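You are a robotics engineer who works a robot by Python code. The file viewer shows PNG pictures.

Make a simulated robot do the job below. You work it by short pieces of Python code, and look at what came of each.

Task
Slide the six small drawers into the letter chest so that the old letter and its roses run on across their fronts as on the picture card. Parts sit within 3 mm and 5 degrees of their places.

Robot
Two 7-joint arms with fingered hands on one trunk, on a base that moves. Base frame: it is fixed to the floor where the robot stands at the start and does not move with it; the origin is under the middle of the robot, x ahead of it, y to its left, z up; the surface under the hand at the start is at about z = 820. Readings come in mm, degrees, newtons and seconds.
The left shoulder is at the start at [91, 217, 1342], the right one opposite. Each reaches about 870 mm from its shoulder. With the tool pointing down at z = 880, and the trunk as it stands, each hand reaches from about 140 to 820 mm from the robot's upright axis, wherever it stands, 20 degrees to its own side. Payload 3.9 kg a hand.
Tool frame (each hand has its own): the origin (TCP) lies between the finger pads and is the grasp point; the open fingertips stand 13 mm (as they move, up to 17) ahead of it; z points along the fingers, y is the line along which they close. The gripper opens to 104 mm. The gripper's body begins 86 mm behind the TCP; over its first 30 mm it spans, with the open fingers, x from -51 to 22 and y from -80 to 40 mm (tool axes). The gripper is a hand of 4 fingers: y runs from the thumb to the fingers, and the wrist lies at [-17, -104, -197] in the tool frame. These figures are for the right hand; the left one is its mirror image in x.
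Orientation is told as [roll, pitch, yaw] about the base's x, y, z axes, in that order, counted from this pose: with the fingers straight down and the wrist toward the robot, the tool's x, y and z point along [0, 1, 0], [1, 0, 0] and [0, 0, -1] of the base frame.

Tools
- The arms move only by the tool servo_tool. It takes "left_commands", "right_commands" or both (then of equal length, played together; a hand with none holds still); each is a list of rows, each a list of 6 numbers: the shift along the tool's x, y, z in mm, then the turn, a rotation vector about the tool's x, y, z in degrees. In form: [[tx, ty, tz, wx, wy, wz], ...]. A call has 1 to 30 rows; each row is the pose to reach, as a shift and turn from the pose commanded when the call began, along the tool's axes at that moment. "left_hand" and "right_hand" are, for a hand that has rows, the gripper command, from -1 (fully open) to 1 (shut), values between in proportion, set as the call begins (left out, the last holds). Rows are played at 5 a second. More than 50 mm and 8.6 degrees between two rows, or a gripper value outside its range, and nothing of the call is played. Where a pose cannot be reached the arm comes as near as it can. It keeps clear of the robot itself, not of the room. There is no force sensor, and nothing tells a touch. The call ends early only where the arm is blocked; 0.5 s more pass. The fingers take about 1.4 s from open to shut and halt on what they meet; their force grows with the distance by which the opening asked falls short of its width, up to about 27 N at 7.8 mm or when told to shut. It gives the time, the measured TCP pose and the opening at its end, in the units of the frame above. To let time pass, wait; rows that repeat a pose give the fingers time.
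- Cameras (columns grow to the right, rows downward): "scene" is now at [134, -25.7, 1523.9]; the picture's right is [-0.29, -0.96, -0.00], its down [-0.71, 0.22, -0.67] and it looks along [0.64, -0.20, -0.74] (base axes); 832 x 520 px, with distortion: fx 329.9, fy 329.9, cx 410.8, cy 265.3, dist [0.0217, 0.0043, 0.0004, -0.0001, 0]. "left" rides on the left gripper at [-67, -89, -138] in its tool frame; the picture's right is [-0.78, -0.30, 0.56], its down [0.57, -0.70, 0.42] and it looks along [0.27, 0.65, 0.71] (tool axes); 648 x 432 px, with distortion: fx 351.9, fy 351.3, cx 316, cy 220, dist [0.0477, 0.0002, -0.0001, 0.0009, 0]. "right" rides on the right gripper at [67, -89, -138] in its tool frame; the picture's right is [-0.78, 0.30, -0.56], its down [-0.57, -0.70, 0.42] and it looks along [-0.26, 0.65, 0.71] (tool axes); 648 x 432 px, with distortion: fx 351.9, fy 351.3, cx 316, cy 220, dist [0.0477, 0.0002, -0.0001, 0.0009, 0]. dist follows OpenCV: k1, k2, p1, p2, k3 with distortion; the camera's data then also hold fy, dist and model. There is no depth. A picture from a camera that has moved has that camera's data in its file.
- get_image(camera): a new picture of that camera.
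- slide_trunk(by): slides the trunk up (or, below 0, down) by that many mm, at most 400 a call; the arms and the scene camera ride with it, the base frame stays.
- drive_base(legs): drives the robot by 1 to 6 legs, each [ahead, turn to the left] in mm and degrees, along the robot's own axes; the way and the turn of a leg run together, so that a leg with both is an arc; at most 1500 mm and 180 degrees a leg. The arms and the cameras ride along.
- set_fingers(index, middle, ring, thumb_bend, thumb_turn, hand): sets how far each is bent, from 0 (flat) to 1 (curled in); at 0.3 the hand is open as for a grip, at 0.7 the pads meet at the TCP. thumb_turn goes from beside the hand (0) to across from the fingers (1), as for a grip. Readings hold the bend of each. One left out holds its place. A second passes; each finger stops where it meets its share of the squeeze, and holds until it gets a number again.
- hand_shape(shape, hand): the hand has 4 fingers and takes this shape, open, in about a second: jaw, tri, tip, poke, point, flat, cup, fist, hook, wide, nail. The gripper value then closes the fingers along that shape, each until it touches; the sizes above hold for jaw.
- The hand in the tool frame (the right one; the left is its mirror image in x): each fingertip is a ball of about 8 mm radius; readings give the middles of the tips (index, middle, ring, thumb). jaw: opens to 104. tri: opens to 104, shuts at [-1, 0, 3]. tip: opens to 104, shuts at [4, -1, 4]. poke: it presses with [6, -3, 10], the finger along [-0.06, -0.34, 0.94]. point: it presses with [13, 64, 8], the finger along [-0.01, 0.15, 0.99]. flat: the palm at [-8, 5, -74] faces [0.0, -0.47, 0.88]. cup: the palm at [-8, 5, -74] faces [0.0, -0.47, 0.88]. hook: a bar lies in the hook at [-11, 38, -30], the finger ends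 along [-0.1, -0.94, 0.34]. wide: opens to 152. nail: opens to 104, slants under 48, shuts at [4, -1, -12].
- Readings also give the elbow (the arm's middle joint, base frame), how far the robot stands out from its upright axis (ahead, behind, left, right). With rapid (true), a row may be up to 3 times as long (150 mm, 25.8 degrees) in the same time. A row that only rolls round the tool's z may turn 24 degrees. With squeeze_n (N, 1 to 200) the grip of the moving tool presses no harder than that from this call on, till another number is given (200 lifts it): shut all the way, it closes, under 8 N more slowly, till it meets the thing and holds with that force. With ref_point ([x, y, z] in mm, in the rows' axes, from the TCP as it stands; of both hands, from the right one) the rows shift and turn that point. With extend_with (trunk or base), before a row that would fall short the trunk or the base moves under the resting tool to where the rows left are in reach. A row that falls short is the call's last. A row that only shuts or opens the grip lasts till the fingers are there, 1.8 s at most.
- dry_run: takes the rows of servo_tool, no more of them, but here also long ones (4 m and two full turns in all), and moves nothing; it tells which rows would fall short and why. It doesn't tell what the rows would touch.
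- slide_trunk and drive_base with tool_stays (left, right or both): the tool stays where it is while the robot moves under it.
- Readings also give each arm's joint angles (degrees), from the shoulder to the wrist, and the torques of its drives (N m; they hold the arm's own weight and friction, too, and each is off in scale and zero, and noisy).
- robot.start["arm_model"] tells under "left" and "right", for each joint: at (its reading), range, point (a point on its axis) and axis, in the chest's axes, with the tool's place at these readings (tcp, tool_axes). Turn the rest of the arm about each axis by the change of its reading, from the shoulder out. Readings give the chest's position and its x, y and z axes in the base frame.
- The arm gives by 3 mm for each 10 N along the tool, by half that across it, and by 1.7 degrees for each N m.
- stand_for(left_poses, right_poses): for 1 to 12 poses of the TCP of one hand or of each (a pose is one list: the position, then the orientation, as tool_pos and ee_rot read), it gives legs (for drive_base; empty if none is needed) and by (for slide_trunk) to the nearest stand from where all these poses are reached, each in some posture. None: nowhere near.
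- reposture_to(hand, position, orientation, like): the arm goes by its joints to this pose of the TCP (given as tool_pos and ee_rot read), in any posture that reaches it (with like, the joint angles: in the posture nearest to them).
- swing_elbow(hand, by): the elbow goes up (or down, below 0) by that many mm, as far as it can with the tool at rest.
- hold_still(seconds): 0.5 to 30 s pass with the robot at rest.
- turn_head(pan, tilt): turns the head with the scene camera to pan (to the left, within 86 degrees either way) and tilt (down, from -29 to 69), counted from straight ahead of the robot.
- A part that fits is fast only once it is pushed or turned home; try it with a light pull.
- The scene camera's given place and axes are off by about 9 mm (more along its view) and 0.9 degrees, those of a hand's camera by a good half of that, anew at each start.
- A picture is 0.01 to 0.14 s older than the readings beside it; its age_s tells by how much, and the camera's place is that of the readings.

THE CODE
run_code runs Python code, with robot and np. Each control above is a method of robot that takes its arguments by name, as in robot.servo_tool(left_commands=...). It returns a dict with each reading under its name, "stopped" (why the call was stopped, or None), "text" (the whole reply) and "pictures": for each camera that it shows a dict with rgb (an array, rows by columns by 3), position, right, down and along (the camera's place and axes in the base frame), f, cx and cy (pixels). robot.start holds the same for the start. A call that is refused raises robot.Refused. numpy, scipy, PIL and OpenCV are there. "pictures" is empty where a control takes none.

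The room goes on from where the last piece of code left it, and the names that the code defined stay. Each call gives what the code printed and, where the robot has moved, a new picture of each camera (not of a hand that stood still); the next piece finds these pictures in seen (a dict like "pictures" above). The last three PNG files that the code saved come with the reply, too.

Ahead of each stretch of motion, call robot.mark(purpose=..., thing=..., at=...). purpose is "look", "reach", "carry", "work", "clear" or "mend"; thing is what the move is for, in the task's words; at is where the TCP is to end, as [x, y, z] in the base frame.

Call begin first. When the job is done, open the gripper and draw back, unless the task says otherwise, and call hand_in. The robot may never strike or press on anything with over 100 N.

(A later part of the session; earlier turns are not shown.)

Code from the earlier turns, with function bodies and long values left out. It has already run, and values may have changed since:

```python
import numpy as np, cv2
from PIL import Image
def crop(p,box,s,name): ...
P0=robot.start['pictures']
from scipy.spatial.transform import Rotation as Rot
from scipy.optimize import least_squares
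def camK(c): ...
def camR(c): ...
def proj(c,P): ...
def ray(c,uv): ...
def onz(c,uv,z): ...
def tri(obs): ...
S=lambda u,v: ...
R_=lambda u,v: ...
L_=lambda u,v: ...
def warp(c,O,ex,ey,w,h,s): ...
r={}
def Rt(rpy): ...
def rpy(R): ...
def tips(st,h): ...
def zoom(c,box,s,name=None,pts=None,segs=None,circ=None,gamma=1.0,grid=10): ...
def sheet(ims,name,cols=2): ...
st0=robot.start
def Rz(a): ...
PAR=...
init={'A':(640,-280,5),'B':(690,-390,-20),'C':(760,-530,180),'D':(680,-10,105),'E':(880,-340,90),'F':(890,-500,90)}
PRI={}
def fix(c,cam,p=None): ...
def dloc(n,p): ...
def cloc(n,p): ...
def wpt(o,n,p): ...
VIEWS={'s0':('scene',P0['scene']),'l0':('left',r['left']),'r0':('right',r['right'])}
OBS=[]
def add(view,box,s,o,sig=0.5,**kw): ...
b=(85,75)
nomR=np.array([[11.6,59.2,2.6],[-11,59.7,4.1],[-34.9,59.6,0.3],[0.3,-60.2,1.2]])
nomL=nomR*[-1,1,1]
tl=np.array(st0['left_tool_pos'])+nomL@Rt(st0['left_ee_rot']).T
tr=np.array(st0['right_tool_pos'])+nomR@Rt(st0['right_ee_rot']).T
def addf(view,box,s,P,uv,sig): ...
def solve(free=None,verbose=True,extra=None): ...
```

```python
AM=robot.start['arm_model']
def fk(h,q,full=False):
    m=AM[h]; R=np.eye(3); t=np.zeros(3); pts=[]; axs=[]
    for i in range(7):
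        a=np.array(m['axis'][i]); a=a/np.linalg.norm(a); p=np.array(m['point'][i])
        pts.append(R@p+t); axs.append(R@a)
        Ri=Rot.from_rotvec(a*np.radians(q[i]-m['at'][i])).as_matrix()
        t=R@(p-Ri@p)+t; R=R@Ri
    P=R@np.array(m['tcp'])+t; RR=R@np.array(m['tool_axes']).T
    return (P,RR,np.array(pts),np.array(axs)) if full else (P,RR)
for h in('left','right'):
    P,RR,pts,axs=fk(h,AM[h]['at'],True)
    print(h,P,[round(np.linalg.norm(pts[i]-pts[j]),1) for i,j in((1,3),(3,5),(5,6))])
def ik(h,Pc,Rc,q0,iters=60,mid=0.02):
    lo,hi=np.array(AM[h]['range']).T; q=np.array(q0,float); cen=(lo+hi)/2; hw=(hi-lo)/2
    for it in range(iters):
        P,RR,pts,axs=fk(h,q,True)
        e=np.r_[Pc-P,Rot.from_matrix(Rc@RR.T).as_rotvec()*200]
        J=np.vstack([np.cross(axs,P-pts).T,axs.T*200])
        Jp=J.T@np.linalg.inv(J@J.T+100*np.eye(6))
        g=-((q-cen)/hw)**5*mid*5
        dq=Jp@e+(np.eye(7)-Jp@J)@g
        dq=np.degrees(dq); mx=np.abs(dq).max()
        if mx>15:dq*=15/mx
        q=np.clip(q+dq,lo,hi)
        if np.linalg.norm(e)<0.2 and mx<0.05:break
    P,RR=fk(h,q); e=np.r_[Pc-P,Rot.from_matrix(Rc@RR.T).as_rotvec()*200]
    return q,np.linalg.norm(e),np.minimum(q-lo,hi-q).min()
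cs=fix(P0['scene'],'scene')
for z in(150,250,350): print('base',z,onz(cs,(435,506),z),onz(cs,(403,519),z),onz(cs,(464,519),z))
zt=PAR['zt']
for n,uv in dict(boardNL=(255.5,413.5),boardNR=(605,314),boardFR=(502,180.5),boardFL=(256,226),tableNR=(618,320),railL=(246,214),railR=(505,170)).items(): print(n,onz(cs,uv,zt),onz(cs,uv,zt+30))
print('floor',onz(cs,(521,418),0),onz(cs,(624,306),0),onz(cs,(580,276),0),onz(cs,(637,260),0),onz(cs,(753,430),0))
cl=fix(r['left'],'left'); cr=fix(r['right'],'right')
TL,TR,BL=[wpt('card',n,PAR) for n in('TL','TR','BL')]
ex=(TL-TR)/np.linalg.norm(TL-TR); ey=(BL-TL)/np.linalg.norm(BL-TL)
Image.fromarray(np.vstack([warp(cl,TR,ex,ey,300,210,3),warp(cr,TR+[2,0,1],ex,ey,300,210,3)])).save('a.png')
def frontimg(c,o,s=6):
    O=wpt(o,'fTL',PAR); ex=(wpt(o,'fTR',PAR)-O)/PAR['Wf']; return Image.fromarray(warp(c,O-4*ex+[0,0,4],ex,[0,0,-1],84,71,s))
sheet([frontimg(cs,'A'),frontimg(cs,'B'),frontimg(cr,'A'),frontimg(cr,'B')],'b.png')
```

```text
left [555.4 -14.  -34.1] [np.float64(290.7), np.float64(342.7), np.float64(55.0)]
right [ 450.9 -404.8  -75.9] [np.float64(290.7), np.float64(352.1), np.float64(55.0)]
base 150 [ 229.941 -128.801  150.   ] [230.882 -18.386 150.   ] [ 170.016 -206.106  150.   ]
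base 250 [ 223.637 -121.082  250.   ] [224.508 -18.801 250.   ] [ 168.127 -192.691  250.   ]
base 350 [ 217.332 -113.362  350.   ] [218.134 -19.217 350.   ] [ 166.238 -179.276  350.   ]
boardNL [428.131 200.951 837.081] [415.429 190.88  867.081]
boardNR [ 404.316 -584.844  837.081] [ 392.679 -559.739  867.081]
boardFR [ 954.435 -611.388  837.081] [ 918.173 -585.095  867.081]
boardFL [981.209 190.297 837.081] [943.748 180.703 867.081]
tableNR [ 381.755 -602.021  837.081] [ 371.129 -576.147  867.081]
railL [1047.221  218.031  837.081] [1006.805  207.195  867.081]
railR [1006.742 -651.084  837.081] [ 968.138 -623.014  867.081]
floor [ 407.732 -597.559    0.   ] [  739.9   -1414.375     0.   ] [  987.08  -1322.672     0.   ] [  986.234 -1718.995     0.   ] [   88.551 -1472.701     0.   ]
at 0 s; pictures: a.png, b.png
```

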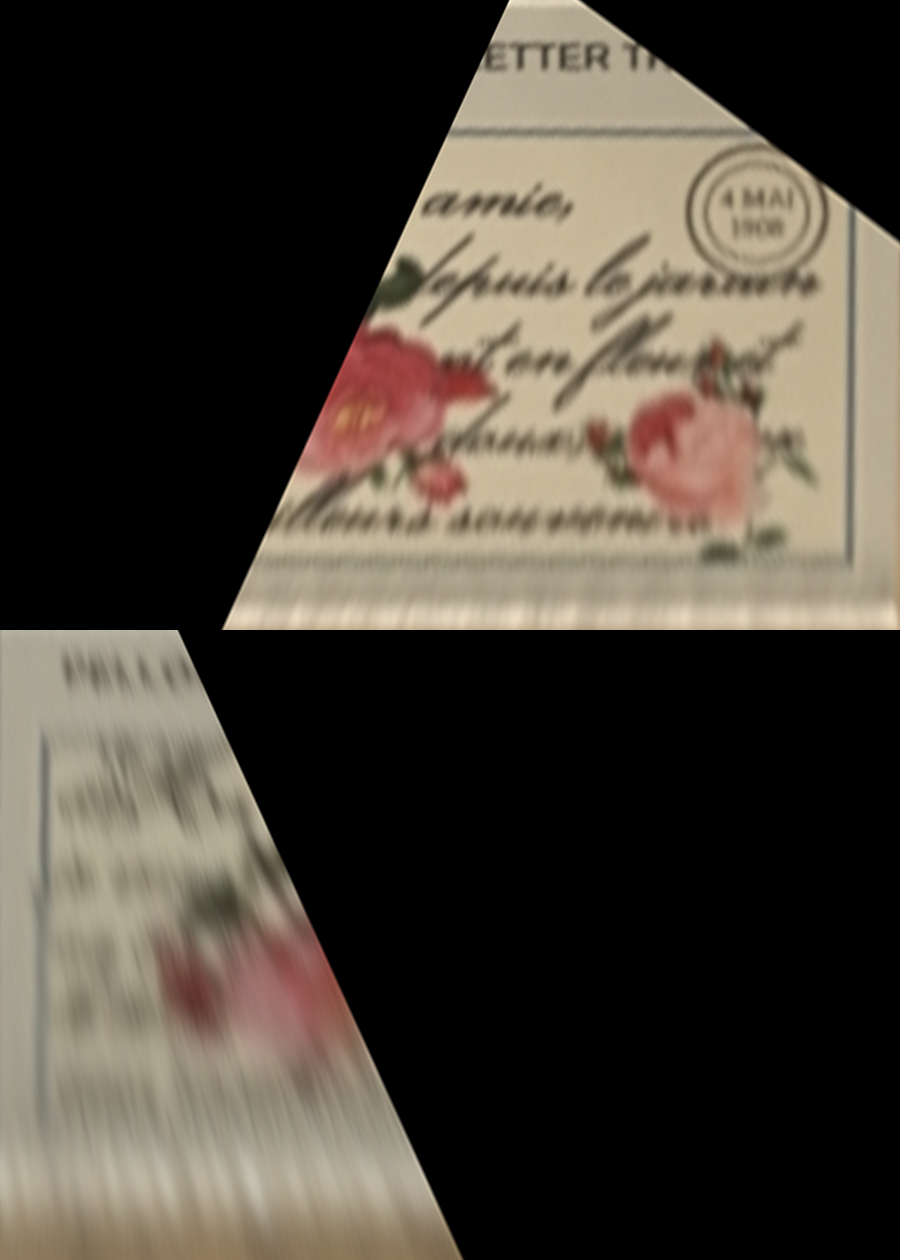

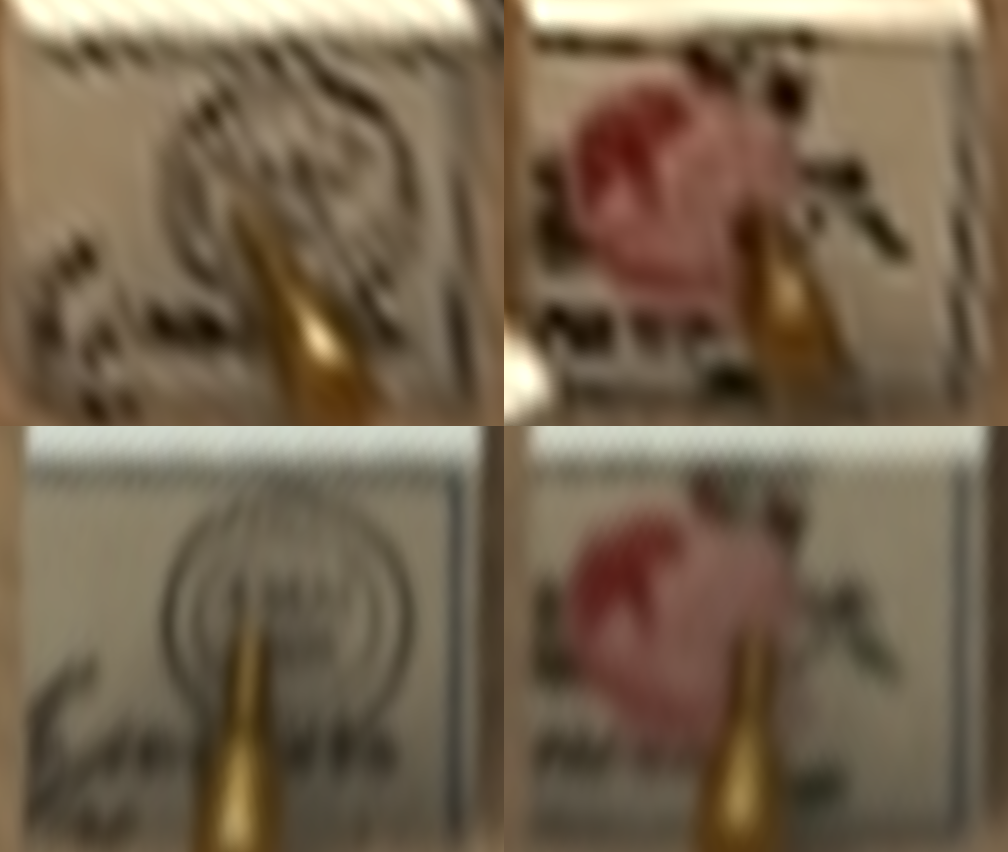

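```python
def grip_local(al,u0=23,w0=35):
    a=np.radians(al); R=np.array([[np.cos(a),0,np.sin(a)],[0,-1,0],[np.sin(a),0,-np.cos(a)]]).T
    return np.array([u0,0,w0]),R
def dpose(o): return np.array([PAR[o+'x'],PAR[o+'y'],PAR['zt']]),Rz(PAR[o+'th'])
def slot(row,col,out=0,dz=0):   # row 0 lower,1 upper; col 0 left..2 right ; drawer frame when it sticks out by 'out'
    Rc=Rz(PAR['cth']); return np.array([PAR['cx'],PAR['cy'],PAR['cz']])+Rc@np.array([-out,(1-col)*PAR['py'],row*PAR['pz']+dz]),Rc
def comp(A,B): return A[0]+A[1]@B[0],A[1]@B[1]
def inv(A): return -A[1].T@A[0],A[1].T
G=grip_local(25)
poses={o:comp(dpose(o),G) for o in 'ABCDEF'}
for row in(0,1):
    for col in(0,2):
        poses[f'pre{row}{col}']=comp(slot(row,col,105,3),G); poses[f'push{row}{col}']=comp(slot(row,col,40),G)
def segdist(a,b,c,d):
    s=np.linspace(0,1,25)[:,None]; A=a+s*(b-a); e=d-c
    t=np.clip((A-c)@e/(e@e),0,1)[:,None]; return np.linalg.norm(A-(c+t*e),axis=1).min()
KT=(wpt('card','TL',PAR),wpt('card','TR',PAR))
def evalstand(bx,by,hd,dz,poses,q0=None,pr=False):
    C=(np.array([bx,by,1322.9+dz]),Rz(hd)); out={}
    for k,T in poses.items():
        Pc,Rc=comp(inv(C),T)
        q,e,m=ik('right',Pc,Rc,q0 or [30,49,20,100,58,-70,20],iters=80)
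        _,_,pts,_=fk('right',q,True); W=pts@C[1].T+C[0]
        out[k]=(q,e,m,segdist(W[3],W[5],*KT),W[3])
        if pr: print(k,np.round(q),round(e,1),'margin',round(m),'card',round(out[k][3]),'elbow',np.round(W[3]))
    return out
evalstand(80,-250,45,-50,poses,pr=True);
zoom(P0['scene'],(360,470,520,520),8,'a.png',gamma=0.7)
```

```text
A [-13.  -9.  -0. 110. -52. -96. 123.] 0.0 margin 14 card 6 elbow [ 231. -350.  988.]
B [ -1. -11.  24. 103. -54. -98. 125.] 0.0 margin 12 card 10 elbow [ 274. -312.  986.]
C [-21.  67.  15.  67. 113. -95. -78.] 0.0 margin 20 card 326 elbow [ 444. -581. 1171.]
D [  3.  22. -19. 103.   6. -58.  61.] 0.0 margin 41 card 10 elbow [ 389. -395. 1003.]
E [  5.  35.  24.  75.  40. -53.  23.] 0.0 margin 58 card 160 elbow [ 449. -445. 1047.]
F [  1.  45.  42.  59.  57. -56.  -1.] 0.0 margin 57 card 216 elbow [ 458. -494. 1081.]
pre00 [  48.  -19.   20.   45.  -61. -108.  152.] 0.0 margin 4 card 68 elbow [ 355. -127. 1098.]
push00 [  59.   -9.   24.   27.  -55. -102.  156.] 0.1 margin 13 card 97 elbow [ 413. -119. 1139.]
pre02 [  16.  -17.    7.   88.  -62. -109.  131.] 0.0 margin 6 card 35 elbow [ 298. -227. 1012.]
push02 [  26.  -13.   19.   78.  -62. -103.  129.] 0.0 margin 10 card 27 elbow [ 342. -206. 1028.]
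pre10 [  52.  -22.   24.   54.  -68. -113.  143.] 0.0 margin 1 card 112 elbow [ 346. -113. 1113.]
push10 [  61.  -13.   33.   39.  -67. -107.  145.] 0.0 margin 8 card 123 elbow [ 397. -107. 1145.]
pre12 [  22.  -19.   11.   94.  -70. -113.  121.] 0.0 margin 2 card 77 elbow [ 304. -200. 1027.]
push12 [  32.  -16.   23.   84.  -69. -107.  120.] 0.0 margin 7 card 63 elbow [ 346. -180. 1046.]
at 0 s; pictures: a.png
```

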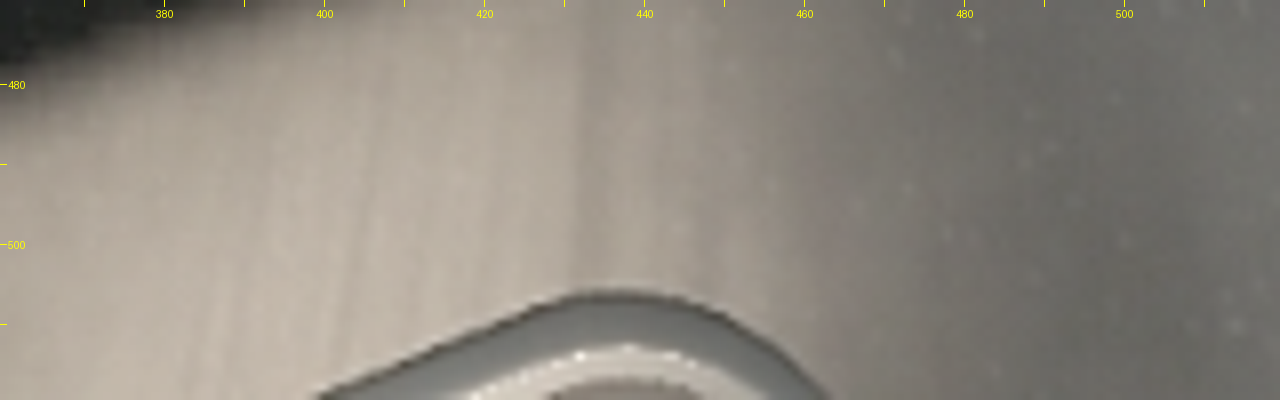

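```python
AXS={h:np.array([np.array(a)/np.linalg.norm(a) for a in AM[h]['axis']]) for h in AM}
PTS={h:np.array(AM[h]['point']) for h in AM}
def skew(a): return np.array([[0,-a[2],a[1]],[a[2],0,-a[0]],[-a[1],a[0],0]])
KS={h:[(skew(a),skew(a)@skew(a)) for a in AXS[h]] for h in AM}
I3=np.eye(3)
def fk(h,q,full=False):
    m=AM[h]; R=I3; t=np.zeros(3); pts=np.empty((7,3)); axs=np.empty((7,3)); d=np.radians(np.asarray(q)-m['at']); s=np.sin(d); c=1-np.cos(d)
    for i in range(7):
        p=PTS[h][i]; pts[i]=R@p+t; axs[i]=R@AXS[h][i]
        R=R@(I3+s[i]*KS[h][i][0]+c[i]*KS[h][i][1]); t=pts[i]-R@p
    P=R@np.array(m['tcp'])+t; RR=R@np.array(m['tool_axes']).T
    return (P,RR,pts,axs) if full else (P,RR)
def rv(R):
    v=np.array([R[2,1]-R[1,2],R[0,2]-R[2,0],R[1,0]-R[0,1]])/2; s=np.linalg.norm(v); c=(np.trace(R)-1)/2
    return v*(np.arctan2(s,c)/s) if s>1e-9 else v
def swivel(pts,h='right'):
    S,E,W=pts[1],pts[3],pts[5]; d=(W-S)/np.linalg.norm(W-S); dn=np.array([0,0,-1.])+d*d[2]; dn/=np.linalg.norm(dn)
    o=np.cross(dn,d)*(1 if h=='right' else -1); return np.degrees(np.arctan2((E-S)@o,(E-S)@dn))  # 0 down, 90 outward, 180 up
def iks(h,Pc,Rc,sw,q0,iters=30):
    q=np.array(q0,float)
    for it in range(iters):
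        P,RR,pts,axs=fk(h,q,True); s0=swivel(pts,h)
        e=np.r_[Pc-P,rv(Rc@RR.T)*200,np.radians((sw-s0+180)%360-180)*100]
        if np.linalg.norm(e)<0.3:break
        Js=np.zeros(7)
        for i in range(4):
            p2=pts.copy(); p2[i+1:]+=np.cross(axs[i],pts[i+1:]-pts[i])*1e-3; Js[i]=np.radians((swivel(p2,h)-s0+180)%360-180)/1e-3*100
        J=np.vstack([np.cross(axs,P-pts).T,axs.T*200,Js])
        dq=np.degrees(J.T@np.linalg.solve(J@J.T+30*np.eye(7),e)); mx=np.abs(dq).max()
        if mx>25:dq*=25/mx
        q=q+dq; q[3]=max(q[3],5)
    lo,hi=np.array(AM[h]['range']).T
    return q,np.linalg.norm(e),np.minimum(q-lo,hi-q).min(),pts
def sweep(bx,by,hd,dz,poses,sws=(30,50,70,90,110,130),h='right'):
    C=(np.array([bx,by,1322.9+dz]),Rz(hd)); print('stand',bx,by,hd,dz)
    for k,T in poses.items():
        Pc,Rc=comp(inv(C),T); q,_,_=ik(h,Pc,Rc,[30,49,20,100,58,-70,20],iters=25); s=''
        for sw in sws:
            q2,e,m,pts=iks(h,Pc,Rc,sw,q); W=pts@C[1].T+C[0]
            if e<1: q=q2; s+=f' | {sw}: m{m:4.0f} q6{q[5]:5.0f} c{segdist(W[3],W[5],*KT):4.0f}'
            else: s+=f' | {sw}: ---- {e:4.0f}'
        print(f'{k:7s}',s,'q4',round(q[3]))
sweep(80,-250,45,0,poses); sweep(90,-170,35,0,poses)
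```

```text
stand 80 -250 45 0
A        | 30: m   8 q6 -107 c  21 | 50: m   2 q6 -110 c  41 | 70: m -14 q6 -108 c  57 | 90: m -28 q6 -102 c  57 | 110: m -40 q6  -92 c  57 | 130: m -50 q6  -79 c  57 q4 121
B        | 30: m   5 q6 -110 c  63 | 50: m   0 q6 -112 c  92 | 70: m -15 q6 -109 c 115 | 90: m -27 q6 -102 c 132 | 110: m -38 q6  -92 c 142 | 130: m -46 q6  -79 c 144 q4 115
C        | 30: m   1 q6 -114 c 229 | 50: m   7 q6 -108 c 265 | 70: m  15 q6 -100 c 296 | 90: m  22 q6  -93 c 319 | 110: m  28 q6  -87 c 334 | 130: m  23 q6  -83 c 342 q4 53
D        | 30: m  48 q6  -49 c  26 | 50: m  48 q6  -45 c  66 | 70: m  47 q6  -41 c 105 | 90: m  45 q6  -37 c 113 | 110: m  20 q6  -34 c 113 | 130: m  -6 q6  -32 c 113 q4 94
E        | 30: m  59 q6  -45 c 168 | 50: m  66 q6  -37 c 208 | 70: m  67 q6  -29 c 241 | 90: m  67 q6  -19 c 267 | 110: m  67 q6   -7 c 285 | 130: ----   31 q4 69
F        | 30: m  45 q6  -49 c 230 | 50: m  46 q6  -43 c 256 | 70: m  46 q6  -38 c 281 | 90: m  46 q6  -32 c 301 | 110: m  43 q6  -28 c 315 | 130: m  21 q6  -27 c 322 q4 42
pre00    | 30: m  -6 q6 -116 c  99 | 50: m -14 q6 -115 c 112 | 70: m -21 q6 -112 c 126 | 90: m -26 q6 -106 c 138 | 110: m -28 q6  -99 c 147 | 130: m -29 q6  -91 c 154 q4 61
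push00   | 30: m  -3 q6 -102 c 137 | 50: m  -6 q6 -102 c 143 | 70: m  -9 q6 -100 c 151 | 90: m -12 q6  -98 c 158 | 110: m -13 q6  -94 c 163 | 130: m -14 q6  -90 c 167 q4 38
pre02    | 30: m -10 q6 -125 c  47 | 50: m -12 q6 -125 c  90 | 70: m -26 q6 -120 c 116 | 90: m -35 q6 -110 c 116 | 110: m -42 q6  -97 c 116 | 130: m -45 q6  -84 c 116 q4 105
push02   | 30: m  -3 q6 -118 c  57 | 50: m  -3 q6 -118 c 105 | 70: m -15 q6 -114 c 157 | 90: m -25 q6 -106 c 172 | 110: m -31 q6  -95 c 172 | 130: m -34 q6  -83 c 172 q4 94
pre10    | 30: m -12 q6 -127 c 120 | 50: m -13 q6 -126 c 151 | 70: m -22 q6 -122 c 178 | 90: m -28 q6 -114 c 193 | 110: m -30 q6 -105 c 203 | 130: m -30 q6  -95 c 209 q4 73
push10   | 30: m  -2 q6 -117 c 153 | 50: m  -4 q6 -117 c 174 | 70: m -11 q6 -114 c 199 | 90: m -15 q6 -108 c 213 | 110: m -18 q6 -102 c 223 | 130: m -19 q6  -94 c 229 q4 57
pre12    | 30: m -20 q6 -135 c  65 | 50: m -20 q6 -135 c 120 | 70: m -26 q6 -128 c 170 | 90: m -36 q6 -117 c 170 | 110: m -41 q6 -103 c 170 | 130: m -43 q6  -88 c 170 q4 113
push12   | 30: m -12 q6 -127 c  74 | 50: m -13 q6 -128 c 132 | 70: m -14 q6 -123 c 192 | 90: m -24 q6 -113 c 211 | 110: m -30 q6 -101 c 211 | 130: m -33 q6  -87 c 211 q4 103
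stand 90 -170 35 0
A        | 30: m  14 q6 -101 c  21 | 50: m   9 q6 -105 c  35 | 70: m  -7 q6 -104 c  54 | 90: m -22 q6  -99 c  57 | 110: m -36 q6  -90 c  57 | 130: m -47 q6  -79 c  57 q4 123
B        | 30: m  11 q6 -104 c  45 | 50: m   7 q6 -107 c  76 | 70: m  -7 q6 -105 c 103 | 90: m -21 q6  -99 c 124 | 110: m -32 q6  -90 c 139 | 130: m -42 q6  -78 c 143 q4 115
C        | 30: m   4 q6 -111 c 213 | 50: m   7 q6 -108 c 230 | 70: m  11 q6 -104 c 246 | 90: m  15 q6 -100 c 260 | 110: m  18 q6  -97 c 271 | 130: m  21 q6  -94 c 277 q4 34
D        | 30: m  44 q6  -48 c  23 | 50: m  43 q6  -44 c  54 | 70: m  43 q6  -39 c  96 | 90: m  44 q6  -34 c 113 | 110: m  21 q6  -31 c 113 | 130: m  -7 q6  -31 c 113 q4 96
E        | 30: m  59 q6  -46 c 142 | 50: m  60 q6  -38 c 180 | 70: m  61 q6  -30 c 212 | 90: m  62 q6  -21 c 240 | 110: m  63 q6  -12 c 260 | 130: m  48 q6   -6 c 275 q4 64
F        | 30: ----  284 | 50: ----  391 | 70: ----  277 | 90: ----  240 | 110: ----  218 | 130: ----  169 q4 27
pre00    | 30: m  -4 q6 -119 c  83 | 50: m -13 q6 -119 c 107 | 70: m -22 q6 -115 c 126 | 90: m -29 q6 -107 c 142 | 110: m -32 q6  -98 c 153 | 130: m -33 q6  -88 c 160 q4 74
push00   | 30: m   2 q6 -109 c 112 | 50: m  -5 q6 -109 c 132 | 70: m -12 q6 -107 c 153 | 90: m -17 q6 -102 c 168 | 110: m -20 q6  -95 c 178 | 130: m -21 q6  -88 c 184 q4 59
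pre02    | 30: m  -8 q6 -123 c  46 | 50: m  -9 q6 -124 c  81 | 70: m -22 q6 -119 c 116 | 90: m -33 q6 -109 c 116 | 110: m -41 q6  -96 c 116 | 130: m -45 q6  -82 c 116 q4 110
push02   | 30: m  -1 q6 -116 c  50 | 50: m  -2 q6 -117 c  92 | 70: m -12 q6 -113 c 148 | 90: m -22 q6 -105 c 172 | 110: m -30 q6  -94 c 172 | 130: m -34 q6  -81 c 172 q4 99
pre10    | 30: m -15 q6 -130 c  98 | 50: m -14 q6 -129 c 136 | 70: m -23 q6 -124 c 177 | 90: m -30 q6 -115 c 194 | 110: m -33 q6 -104 c 206 | 130: m -33 q6  -93 c 211 q4 84
push10   | 30: m  -6 q6 -121 c 123 | 50: m  -5 q6 -120 c 155 | 70: m -12 q6 -117 c 197 | 90: m -18 q6 -110 c 217 | 110: m -22 q6 -101 c 229 | 130: m -23 q6  -92 c 236 q4 71
pre12    | 30: m -18 q6 -133 c  61 | 50: m -18 q6 -133 c 110 | 70: m -22 q6 -127 c 170 | 90: m -33 q6 -116 c 170 | 110: m -39 q6 -102 c 170 | 130: m -42 q6  -86 c 170 q4 119
push12   | 30: m -10 q6 -125 c  63 | 50: m -11 q6 -126 c 119 | 70: m -11 q6 -121 c 183 | 90: m -22 q6 -112 c 211 | 110: m -28 q6  -99 c 211 | 130: m -32 q6  -86 c 211 q4 108
at 0 s; pictures: none, as the robot has not moved
```

```python
def gripN(h,al,u0=21,w0=36):
    a=np.radians(al); z=np.array([np.sin(a),0,-np.cos(a)]); y=np.array([0,1. if h=='right' else -1.,0])
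    return np.array([u0,0,w0]),np.array([np.cross(y,z),y,z]).T
def mkposes(h,ds,slots,al=30):
    G=gripN(h,al); ps={o:comp(dpose(o),G) for o in ds}
    for row,col in slots:
        ps[f'pre{row}{col}']=comp(slot(row,col,105,3),G); ps[f'push{row}{col}']=comp(slot(row,col,50),G)
    return ps
sweep(0,0,0,0,mkposes('right','ABC',[(0,2),(1,2)]))
pl=mkposes('left','CDEF',[(0,0),(1,0),(0,1),(1,1)])
sweep(80,-450,-45,0,pl,h='left'); sweep(80,-480,-35,-50,pl,h='left')
# index finger joints, in the tool frame, from the scene picture
Tr=(np.array(st0['right_tool_pos']),Rt(st0['right_ee_rot']))
for n,uv in dict(tip=(105,287),dip=(125,240),pip=(190,150)).items():
    d=Tr[1].T@ray(cs,(555+uv[0]/7-.5,105+uv[1]/7-.5)); o=Tr[1].T@(cs['position']-Tr[0]); X=12 if n=='tip' else 20
    print(n,o+d*(X-o[0])/d[0])
zoom(P0['scene'],(545,0,832,230),5,'a.png',gamma=0.6)
zoom(P0['scene'],(180,0,400,200),5,'b.png',gamma=0.6)
```

```text
stand 0 0 0 0
A        | 30: m  43 q6  -72 c  90 | 50: m  52 q6  -63 c 103 | 70: m  62 q6  -53 c 114 | 90: m  49 q6  -44 c 122 | 110: m  28 q6  -38 c 127 | 130: m   2 q6  -36 c 130 q4 66
B        | 30: m  53 q6  -60 c 139 | 50: m  60 q6  -53 c 153 | 70: m  60 q6  -45 c 164 | 90: m  52 q6  -37 c 172 | 110: m  32 q6  -32 c 176 | 130: m   5 q6  -31 c 177 q4 55
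C        | 30: ----  186 | 50: ----  230 | 70: ----  265 | 90: ----  275 | 110: ----  229 | 130: ----  187 q4 8
pre02    | 30: m  46 q6  -61 c  72 | 50: m  57 q6  -50 c  83 | 70: m  56 q6  -39 c  98 | 90: m  55 q6  -26 c 113 | 110: m  54 q6  -14 c 124 | 130: m  22 q6   -9 c 129 q4 84
push02   | 30: m  44 q6  -58 c  83 | 50: m  53 q6  -49 c  95 | 70: m  61 q6  -40 c 112 | 90: m  64 q6  -31 c 130 | 110: m  43 q6  -24 c 146 | 130: m  13 q6  -21 c 157 q4 63
pre12    | 30: m  46 q6  -69 c 122 | 50: m  49 q6  -57 c 137 | 70: m  48 q6  -45 c 157 | 90: m  47 q6  -32 c 175 | 110: m  47 q6  -19 c 183 | 130: m  31 q6  -11 c 183 q4 94
push12   | 30: m  46 q6  -66 c 126 | 50: m  58 q6  -56 c 142 | 70: m  65 q6  -46 c 164 | 90: m  64 q6  -35 c 186 | 110: m  48 q6  -26 c 203 | 130: m  18 q6  -21 c 213 q4 74
stand 80 -450 -45 0
C        | 30: m -15 q6 -130 c 135 | 50: m -11 q6 -126 c 142 | 70: m  -5 q6 -120 c 172 | 90: m   4 q6 -111 c 215 | 110: m  12 q6 -103 c 260 | 130: m  21 q6  -94 c 299 q4 66
D        | 30: m  32 q6  -55 c  27 | 50: m  29 q6  -56 c  40 | 70: m  19 q6  -55 c  55 | 90: m  11 q6  -53 c  72 | 110: m   4 q6  -50 c  88 | 130: m  -2 q6  -46 c 100 q4 96
E        | 30: m  54 q6  -61 c  74 | 50: m  52 q6  -63 c 102 | 70: m  53 q6  -62 c 141 | 90: m  56 q6  -59 c 186 | 110: m  61 q6  -54 c 228 | 130: m  41 q6  -47 c 261 q4 70
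F        | 30: m  37 q6  -65 c 169 | 50: m  41 q6  -67 c 172 | 70: m  44 q6  -66 c 191 | 90: m  48 q6  -64 c 220 | 110: m  50 q6  -59 c 254 | 130: m  30 q6  -54 c 286 q4 54
pre00    | 30: m  16 q6  -99 c  92 | 50: m  23 q6  -92 c 104 | 70: m  25 q6  -84 c 118 | 90: m  18 q6  -78 c 133 | 110: m  12 q6  -73 c 145 | 130: m   9 q6  -70 c 154 q4 50
push00   | 30: m  21 q6  -94 c 125 | 50: m  25 q6  -90 c 128 | 70: m  29 q6  -86 c 135 | 90: m  29 q6  -82 c 143 | 110: m  26 q6  -80 c 151 | 130: m  23 q6  -79 c 157 q4 31
pre10    | 30: m  10 q6 -105 c 134 | 50: m  19 q6  -96 c 151 | 70: m  17 q6  -87 c 171 | 90: m   8 q6  -79 c 190 | 110: m  -1 q6  -73 c 204 | 130: m  -8 q6  -70 c 213 q4 61
push10   | 30: m  14 q6 -101 c 147 | 50: m  21 q6  -94 c 160 | 70: m  26 q6  -87 c 176 | 90: m  18 q6  -81 c 193 | 110: m  12 q6  -77 c 207 | 130: m   8 q6  -75 c 218 q4 46
pre01    | 30: m  18 q6  -97 c  71 | 50: m  29 q6  -86 c  84 | 70: m  19 q6  -74 c  98 | 90: m   9 q6  -64 c 113 | 110: m   1 q6  -56 c 125 | 130: m  -5 q6  -52 c 133 q4 77
push01   | 30: m  22 q6  -93 c  78 | 50: m  32 q6  -83 c  93 | 70: m  26 q6  -73 c 112 | 90: m  18 q6  -65 c 130 | 110: m  11 q6  -59 c 147 | 130: m   4 q6  -56 c 160 q4 65
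pre11    | 30: m  12 q6 -103 c 116 | 50: m  25 q6  -90 c 138 | 70: m  14 q6  -78 c 157 | 90: m   2 q6  -67 c 174 | 110: m -10 q6  -58 c 185 | 130: m -21 q6  -54 c 190 q4 84
push11   | 30: m  16 q6  -99 c 113 | 50: m  27 q6  -88 c 137 | 70: m  20 q6  -77 c 162 | 90: m   9 q6  -67 c 185 | 110: m  -1 q6  -60 c 203 | 130: m -11 q6  -56 c 215 q4 73
stand 80 -480 -35 -50
C        | 30: m -21 q6 -136 c 114 | 50: m -17 q6 -132 c 115 | 70: m -10 q6 -125 c 144 | 90: m  -1 q6 -116 c 187 | 110: m   8 q6 -107 c 232 | 130: m  17 q6  -98 c 274 q4 67
D        | 30: m  40 q6  -63 c  12 | 50: m  33 q6  -63 c  28 | 70: m  23 q6  -61 c  45 | 90: m  14 q6  -57 c  64 | 110: m   6 q6  -52 c  82 | 130: m  -4 q6  -46 c  96 q4 101
E        | 30: m  49 q6  -66 c  39 | 50: m  48 q6  -67 c  69 | 70: m  50 q6  -65 c 111 | 90: m  53 q6  -62 c 160 | 110: m  59 q6  -56 c 207 | 130: m  30 q6  -49 c 242 q4 73
F        | 30: m  39 q6  -69 c 145 | 50: m  43 q6  -70 c 145 | 70: m  46 q6  -69 c 163 | 90: m  49 q6  -66 c 192 | 110: m  45 q6  -61 c 227 | 130: m  26 q6  -55 c 261 q4 56
pre00    | 30: m  13 q6 -102 c  75 | 50: m  21 q6  -94 c  89 | 70: m  29 q6  -86 c 107 | 90: m  22 q6  -79 c 124 | 110: m  17 q6  -74 c 137 | 130: m   7 q6  -71 c 147 q4 53
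push00   | 30: m  18 q6  -97 c  98 | 50: m  23 q6  -92 c 106 | 70: m  28 q6  -87 c 115 | 90: m  32 q6  -83 c 127 | 110: m  30 q6  -80 c 138 | 130: m  16 q6  -78 c 147 q4 36
pre10    | 30: m   8 q6 -107 c 117 | 50: m  17 q6  -98 c 138 | 70: m  23 q6  -89 c 160 | 90: m  13 q6  -81 c 180 | 110: m   3 q6  -75 c 195 | 130: m  -7 q6  -72 c 206 q4 60
push10   | 30: m  12 q6 -103 c 127 | 50: m  19 q6  -96 c 143 | 70: m  26 q6  -89 c 160 | 90: m  28 q6  -83 c 178 | 110: m  22 q6  -79 c 194 | 130: m   7 q6  -77 c 206 q4 45
pre01    | 30: m  15 q6 -100 c  55 | 50: m  27 q6  -88 c  72 | 70: m  24 q6  -76 c  89 | 90: m  13 q6  -66 c 105 | 110: m   3 q6  -58 c 120 | 130: m  -6 q6  -54 c 130 q4 78
push01   | 30: m  19 q6  -96 c  56 | 50: m  30 q6  -85 c  76 | 70: m  32 q6  -75 c  97 | 90: m  24 q6  -67 c 118 | 110: m  17 q6  -60 c 137 | 130: m   3 q6  -57 c 153 q4 67
pre11    | 30: m  10 q6 -105 c 100 | 50: m  23 q6  -92 c 125 | 70: m  19 q6  -80 c 148 | 90: m   5 q6  -69 c 167 | 110: m  -9 q6  -61 c 181 | 130: m -25 q6  -57 c 188 q4 84
push11   | 30: m  14 q6 -101 c  93 | 50: m  25 q6  -90 c 120 | 70: m  27 q6  -79 c 148 | 90: m  15 q6  -69 c 173 | 110: m   3 q6  -63 c 194 | 130: m -12 q6  -59 c 209 q4 72
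tip [12.    59.436  2.709]
dip [ 20.     51.149 -13.622]
pip [ 20.     43.989 -35.968]
at 0 s; pictures: a.png, b.png
```

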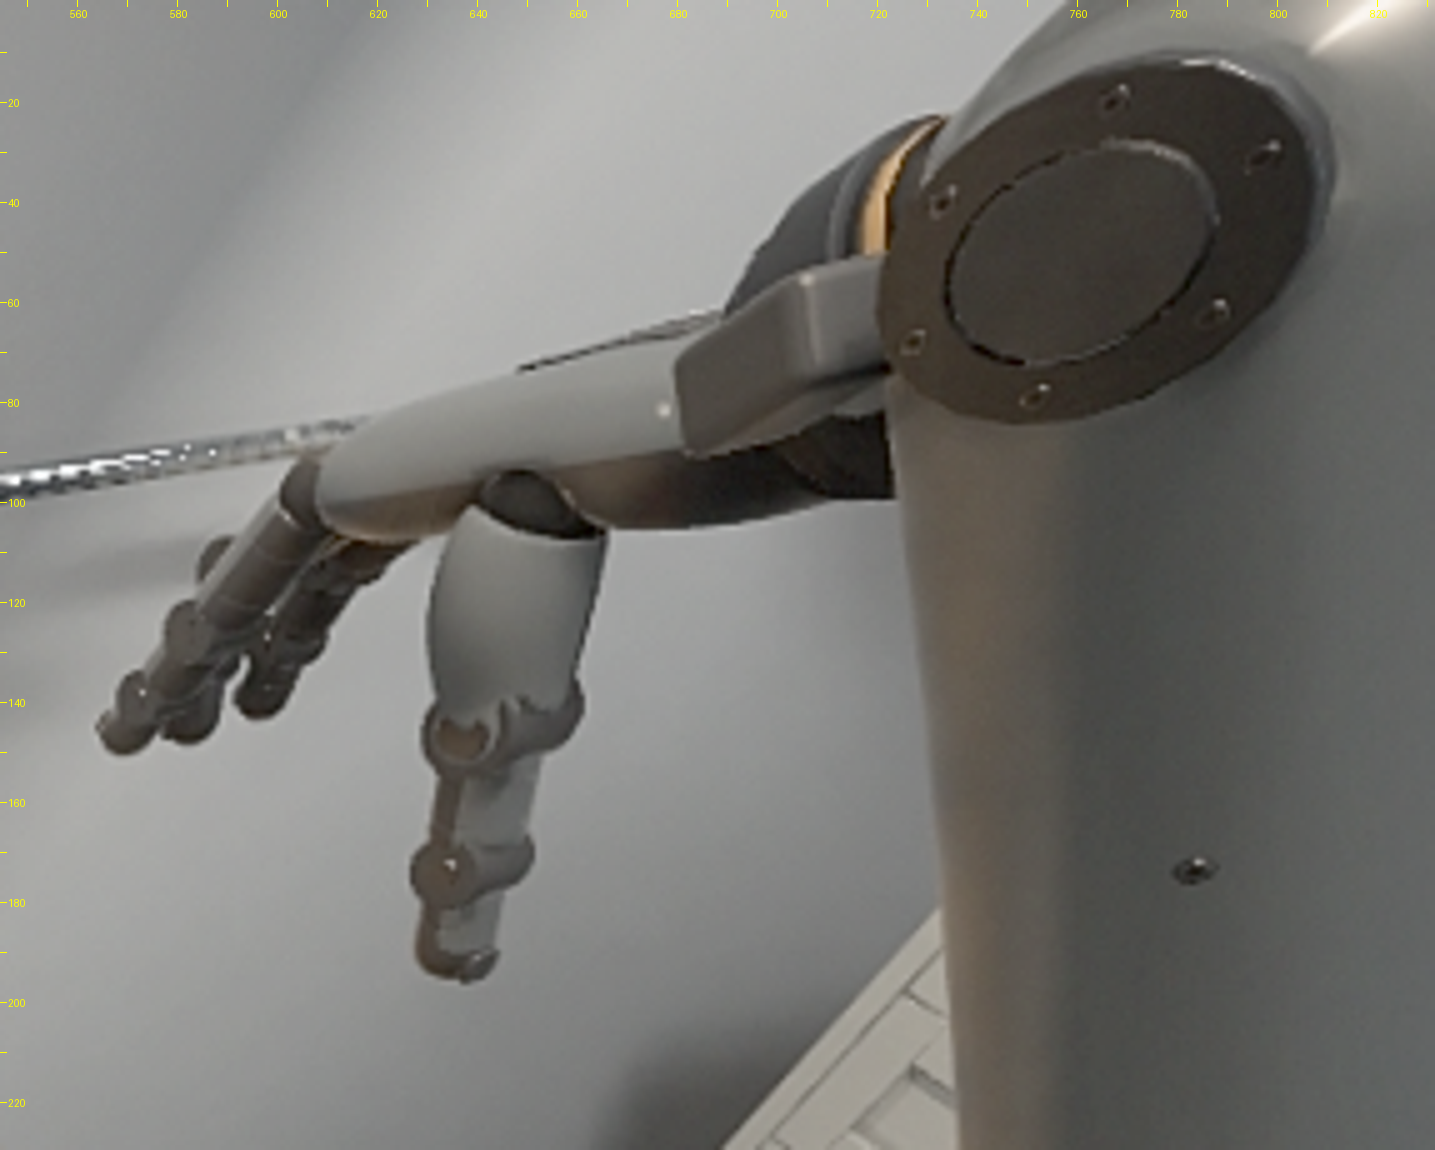

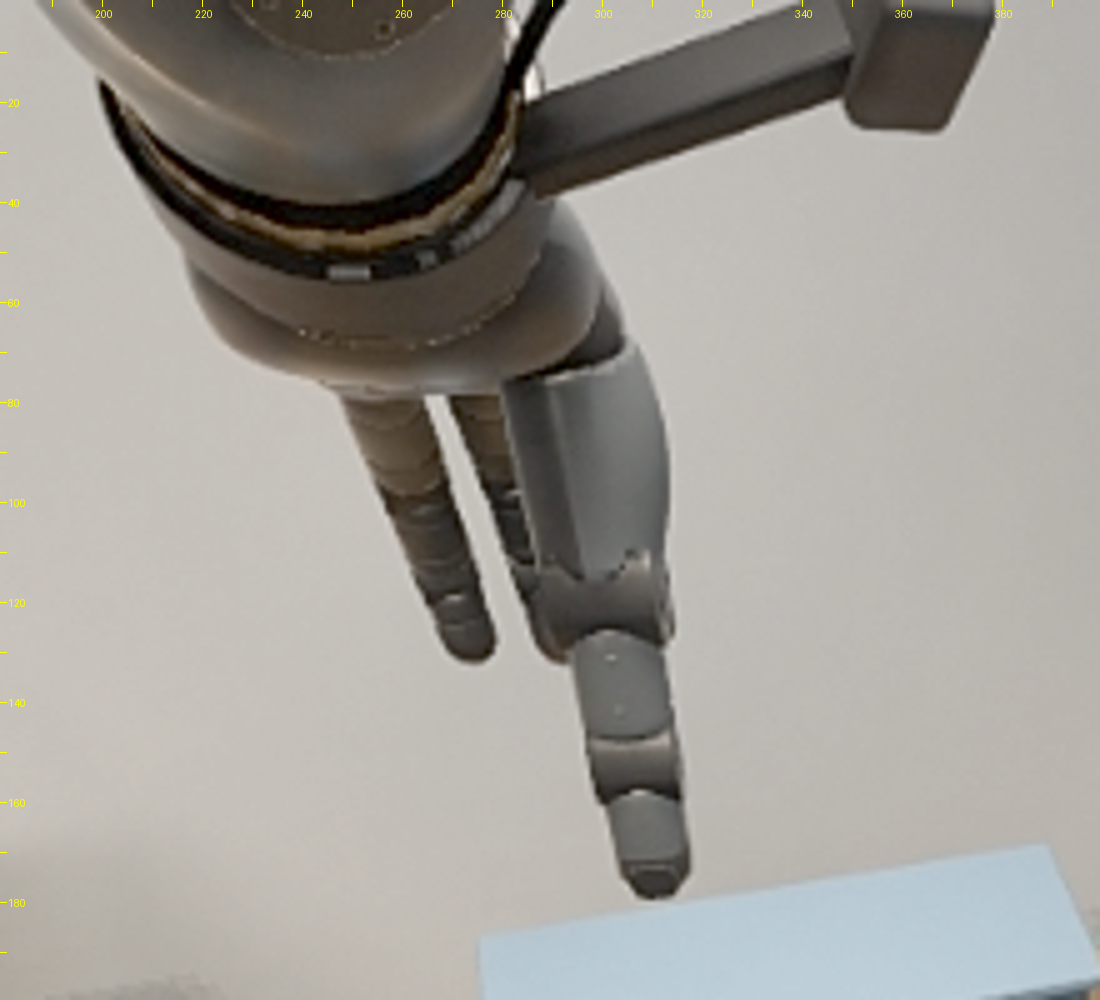

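```python
from scipy.interpolate import CubicSpline, PchipInterpolator
from scipy.spatial.transform import RotationSpline, Slerp
def meas(st,h): return np.array(st[h+'_tool_pos'],float),Rt(st[h+'_ee_rot'])
CMD={h:meas(st0,h) for h in('left','right')}
LAST={'st':st0}
def gv(gap): return float(np.clip(1-2*gap/104,-1,1))
def path(T0,wps,v=36,w=6.5,ease=True,nmin=2):
    Ts=[T0]+list(wps); 
    seg=[max(np.linalg.norm(b[0]-a[0])/v,np.degrees(np.linalg.norm(rv(a[1].T@b[1])))/w,1e-3) for a,b in zip(Ts,Ts[1:])]
    s=np.r_[0,np.cumsum(seg)]
    fp=PchipInterpolator(s,np.array([T[0] for T in Ts])); fr=Slerp(s,Rot.from_matrix(np.array([T[1] for T in Ts])))
    ss=np.linspace(0,s[-1],400); PP=fp(ss); RR=fr(ss)
    ds=np.maximum(np.linalg.norm(np.diff(PP,axis=0),axis=1)/v,np.degrees((RR[:-1].inv()*RR[1:]).magnitude())/w)+1e-9
    L=np.r_[0,np.cumsum(ds)]; n=max(int(np.ceil(L[-1]))+(2 if ease else 0),nmin)
    vel=np.ones(n)
    if ease and n>=4: vel[0]=0.45; vel[1]=min(vel[1],0.85); vel[-2]=0.65; vel[-1]=0.25
    t=np.cumsum(vel)/vel.sum()*L[-1]; sq=np.clip(np.interp(t,L,ss),0,s[-1])
    return [(fp(x),fr(x).as_matrix()) for x in sq]
def torows(T0,Ts): return [[float(a) for a in np.r_[T0[1].T@(P-T0[0]),np.degrees(Rot.from_matrix(T0[1].T@R).as_rotvec())]] for P,R in Ts]
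def show(st,h):
    M=meas(st,h); print(f"t={st['time']} stopped={st['stopped']} pos={M[0]} rpy={st[h+'_ee_rot']} err={M[0]-CMD[h][0]} roterr={np.degrees(rv(M[1]@CMD[h][1].T))} gap={st[h+'_finger_gap']}\n  q={st[h+'_joint angles']} elbow={st[h+'_elbow']} chest={st['chest position']} tips={st[h+'_fingertips']}")
def go(h,Ts,grip=None,**kw):
    for i in range(0,len(Ts),30):
        part=Ts[i:i+30]; a={h+'_commands':torows(CMD[h],part)}
        if grip is not None: a[h+'_hand']=grip
        st=robot.servo_tool(**a,**kw); LAST['st']=st; CMD[h]=part[-1]
        if st['stopped']: print(st['text']); CMD[h]=meas(st,h); break
    show(st,h); return st
def dry(h,Ts):
    if len(Ts)>30: Ts=[Ts[int(round(i))] for i in np.linspace(0,len(Ts)-1,30)]
    o=robot.dry_run(**{h+'_commands':torows(CMD[h],Ts)}); print(o['text'][:900]); return o
def spheres(h,gap,ring=True):
    g=gap/2+8; S=[]
    for n,x in(('idx',11),('mid',-11))+((('ring',-34),) if ring else ()):
        S+=[(n,x,g,4,8),(n,x,0.8*g+8,-16,9),(n,x,0.55*g+(26 if n=='mid' else 18),-40,10),(n,x,24,-75,13)]
    if not ring: S+=[('ringc',-35,5,-35,10),('ringc',-35,24,-72,14)]
    S+=[('th',0,-g,2,9),('th',0,-0.8*g-10,-20,11),('th',0,-0.5*g-24,-48,14),('th',0,-45,-80,17),
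        ('palm',-13,0,-105,37),('palm',-13,-35,-125,38),('palm',-17,-68,-150,42),('wrist',-17,-104,-197,50),('cam',70,-97,-147,21),('cam',38,-92,-155,14)]
    A=np.array([s[1:] for s in S],float)
    if h=='left': A[:,0]*=-1
    return [s[0] for s in S],A
ONTABLE=set('ABCDEF'); INSLOT={}
def boxes(skip=()):
    p=PAR; B={}
    Rc=Rz(p['cth']); Oc=np.array([p['cx'],p['cy'],p['cz']]); W=1.5*p['py']+p['t']/2
    B['chest']=(Oc,Rc,[0,-W,-50],[100,W,p['ztop']]); B['top']=(Oc,Rc,[-p['of'],-p['Wt']/2,p['ztop']-8],[p['Dt'],p['Wt']/2,p['ztop']])
    a=np.arctan2(p['kB'],p['kH']); Rk=Rz(p['kth'])@Rot.from_euler('y',-a).as_matrix()
    B['card']=(np.array([p['kx'],p['ky'],p['zt']]),Rk,[-4,-p['kW']/2,0],[1,p['kW']/2,np.hypot(p['kB'],p['kH'])+2])
    B['table']=(np.array([0,0,p['zt']]),Rc,[400,-600,-50],[1000,600,0])
    B['rail']=(np.array([WALLX,-330,p['zt']]),Rc,[-14,-300,0],[0,600,28]); B['wall']=(np.array([WALLX,-330,0]),Rc,[0,-1500,0],[100,1500,2500])
    for o in ONTABLE:
        O,R=dpose(o); B[o]=(O,R,[0,-p['Wf']/2,0],[p['L'],p['Wf']/2,p['Hf']]); B[o+'knob']=(O,R,[-22,-9,23],[0,9,41])
    for o,(rw,cl_) in INSLOT.items():
        O,R=slot(rw,cl_); B[o+'knob']=(O,R,[-22,-9,23],[0,9,41])
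    return {k:v for k,v in B.items() if k not in skip}
WALLX=980
def sdist(b,P):
    Q=(P-b[0])@b[1]; lo,hi=np.array(b[2]),np.array(b[3]); d=np.abs(Q-(lo+hi)/2)-(hi-lo)/2
    return np.linalg.norm(np.maximum(d,0),axis=1)+np.minimum(d.max(1),0)
def clear(h,Ts,gap,ring=False,skip=(),held=None,lim=40):
    names,A=spheres(h,gap,ring); B=boxes(skip); best={}
    if held is not None:
        ex=[(u,v,w_) for u in(0,50,PAR['L']) for v in(-37,0,37) for w_ in(0,60)]+[(-22,0,31)]
        A=np.vstack([A,np.c_[np.array(ex)@held[1].T+held[0],np.zeros(len(ex))]]); names=names+['held']*len(ex)
    for i,(P,R) in enumerate(Ts):
        W=A[:,:3]@R.T+P
        for k,b in B.items():
            d=sdist(b,W)-A[:,3]; j=d.argmin()
            if k not in best or d[j]<best[k][0]: best[k]=(round(float(d[j]),1),names[j],i)
    print('clearance',{k:v for k,v in best.items() if v[0]<lim})
def off(T,d): return T[0]+np.asarray(d,float),T[1]
GR=gripN('right',30,21,44)
TB=comp(dpose('B'),GR)
preB=comp(dpose('B'),off(GR,[-25,0,75]))
pth=path(CMD['right'],[preB]); print(len(pth),rpy(TB[1]),TB[0])
clear('right',pth+path(preB,[TB]),92); dry('right',pth+[TB]);
```

```text
15 [-30.      0.     75.778] [ 673.5   -367.084  881.081]
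clearance {'table': (27.0, 'idx', 19), 'B': (4.3, 'idx', 18), 'Bknob': (34.8, 'idx', 19), 'A': (9.6, 'idx', 18), 'C': (34.0, 'th', 19)}
every row is in reach
right fingertips at the last pose, as now bent (base frame): [[680.0, -308.0, 873.0], [700.0, -312.0, 884.0], [718.0, -317.0, 899.0], [660.0, -425.0, 881.0]]
at 0 s; pictures: scene
```

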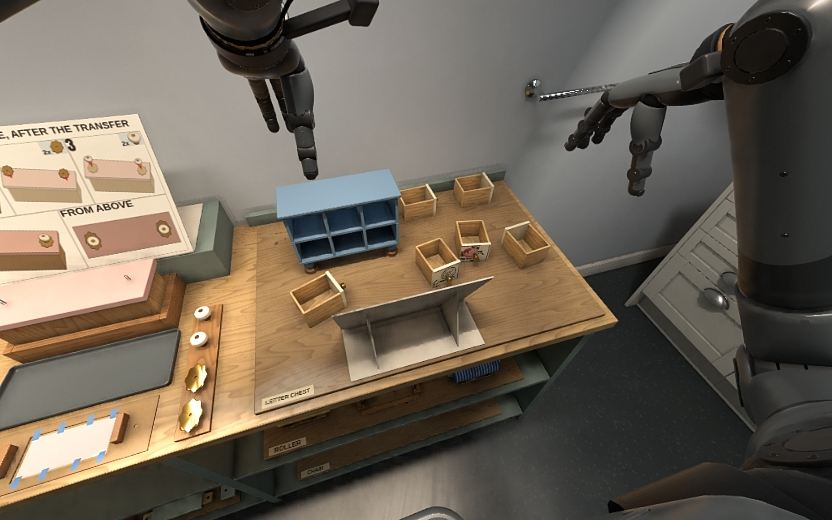

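```python
robot.mark(purpose='reach',thing='drawer with the pink rose',at=[float(a) for a in TB[0]])
st=robot.hand_shape(shape='tri',hand='right'); print(st['right_fingertips'],st['right_bend'])
st=go('right',pth,grip=gv(94)); print(st['text']); print(st['pictures'].keys())
LOG={}
def snap(name,cams=('scene','left','right')):
    for k in cams:
        VIEWS[k[0]+name]=(k,robot.get_image(camera=k)['pictures'][k])
    LOG[name]=LAST['st']
snap('1')
```

```text
[[11.7, 58.7, 2.3], [-10.9, 59.8, 3.9], [-29.7, -7.2, -50.9], [0.7, -60.4, 1.1]] [0.3, 0.3, 0.93, 0.3, 0.98]
t=4.3 stopped=None pos=[ 649.9 -360.7  957.9] rpy=[-29.7, 0.0, 75.8] err=[0.633 0.242 1.819] roterr=[0.074 0.291 0.022] gap=92.4
  q=[19.6, 43.9, -8.6, 83.9, 73.8, -60.8, -83.7] elbow=[193.3, -410.3, 1136.7] chest=[-0.4, 0.6, 1323.2] tips=[[12.1, 54.1, 3.7], [-11.6, 54.7, 4.0], [-29.1, -7.5, -54.2], [0.6, -56.4, 3.5]]
time: 4.3
left_tool_pos: [556.6, -15.2, 1287.9]
left_ee_rot: [-0.1, 0.0, 0.0]
left_finger_gap: 103.7
left_shape: jaw
left_bend: [0.3, 0.3, 0.3, 0.3, 0.98]
left_fingertips: [[-11.5, 59.3, 2.6], [11.2, 59.4, 4.5], [35.2, 60.0, 0.3], [-0.2, -60.2, 1.3]]
left_joint angles: [91.7, 45.7, -55.6, 93.1, -113.2, 93.6, -117.5]
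left_joint torques: [17.09, 3.72, 9.6, -1.92, 0.02, -0.3, -0.02]
left_elbow: [357.3, 319.7, 1402.6]
right_tool_pos: [649.9, -360.7, 957.9]
right_ee_rot: [-29.7, 0.0, 75.8]
right_finger_gap: 92.4
right_shape: tri
right_bend: [0.34, 0.34, 0.95, 0.34, 0.98]
right_fingertips: [[12.1, 54.1, 3.7], [-11.6, 54.7, 4.0], [-29.1, -7.5, -54.2], [0.6, -56.4, 3.5]]
right_joint angles: [19.6, 43.9, -8.6, 83.9, 73.8, -60.8, -83.7]
right_joint torques: [13.34, 9.54, 6.91, 6.35, -0.24, 0.38, 0.04]
right_elbow: [193.3, -410.3, 1136.7]
right joints allow a turn about the tool's z of: [90.0, -200.0]
trunk travel left (down, up): [-775.0, 165.0]
robot x, y, heading: [-3.2, -0.7, -0.4]
stands out: [687.0, 235.0, 392.0, 491.0]
chest position: [-0.4, 0.6, 1323.2]
chest axes: [[1.0, 0.0, -0.0002], [0.0, 1.0, 0.0001], [0.0002, -0.0001, 1.0]]
head pan, tilt: [-16.9, 47.8]
dict_keys([])
at 4 s; pictures: scene, right
```

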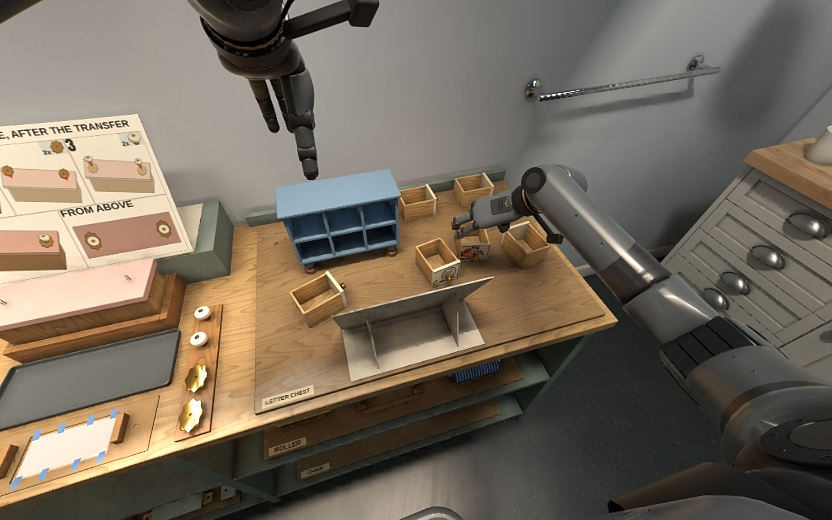

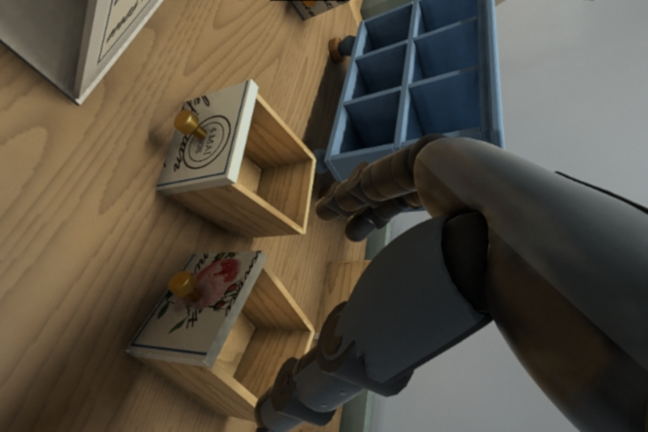

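```python
def dsegs(T,p=None,col=(255,0,0)):
    p=p or PAR; W=lambda n:T[0]+T[1]@dloc(n,p); S=[]
    for a,b in(('fTL','fTR'),('fTL','fBL'),('fTR','fBR'),('fBL','fBR'),('gTL','gTR'),('bTL','bTR'),('bTL','bBL'),('bTR','bBR')): S.append((W(a),W(b),col))
    for s in'LR':
        for t in 'TB':
            b=dloc('b'+t+s,p); a=b.copy(); a[0]=p['Tf']; S.append((T[0]+T[1]@a,T[0]+T[1]@b,col))
    return S
def csegs(p=None,col=(255,255,0)):
    p=p or PAR; S=[]; O=np.array([p['cx'],p['cy'],p['cz']]); R=Rz(p['cth']); w=(p['py']-p['t'])/2; hh=p['pz']-p['t']
    for rw in(0,1):
        for c in(-1,0,1):
            Q=[O+R@np.array([0,c*p['py']+a*w,rw*p['pz']+b*hh]) for a,b in((-1,0),(1,0),(1,1),(-1,1))]
            S+=[(Q[i],Q[(i+1)%4],col) for i in range(4)]
    Q=[wpt('chest',n,p) for n in('topFL','topFR','topBR','topBL')]; S+=[(Q[i],Q[(i+1)%4],col) for i in range(4)]
    return S
def V(n): return fix(VIEWS[n][1],VIEWS[n][0])
def allsegs(): return csegs()+sum([dsegs(dpose(o)) for o in ONTABLE],[])
zoom(V('r1'),(110,60,340,432),4,'a.png',gamma=0.6)
zoom(V('r1'),(280,0,520,200),6,'b.png',gamma=0.6)
zoom(V('r1'),(0,0,648,432),2.2,'c.png',gamma=0.6,segs=allsegs(),circ=tips(st,'right'))
```

```text
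at 4 s; pictures: a.png, b.png, c.png
```

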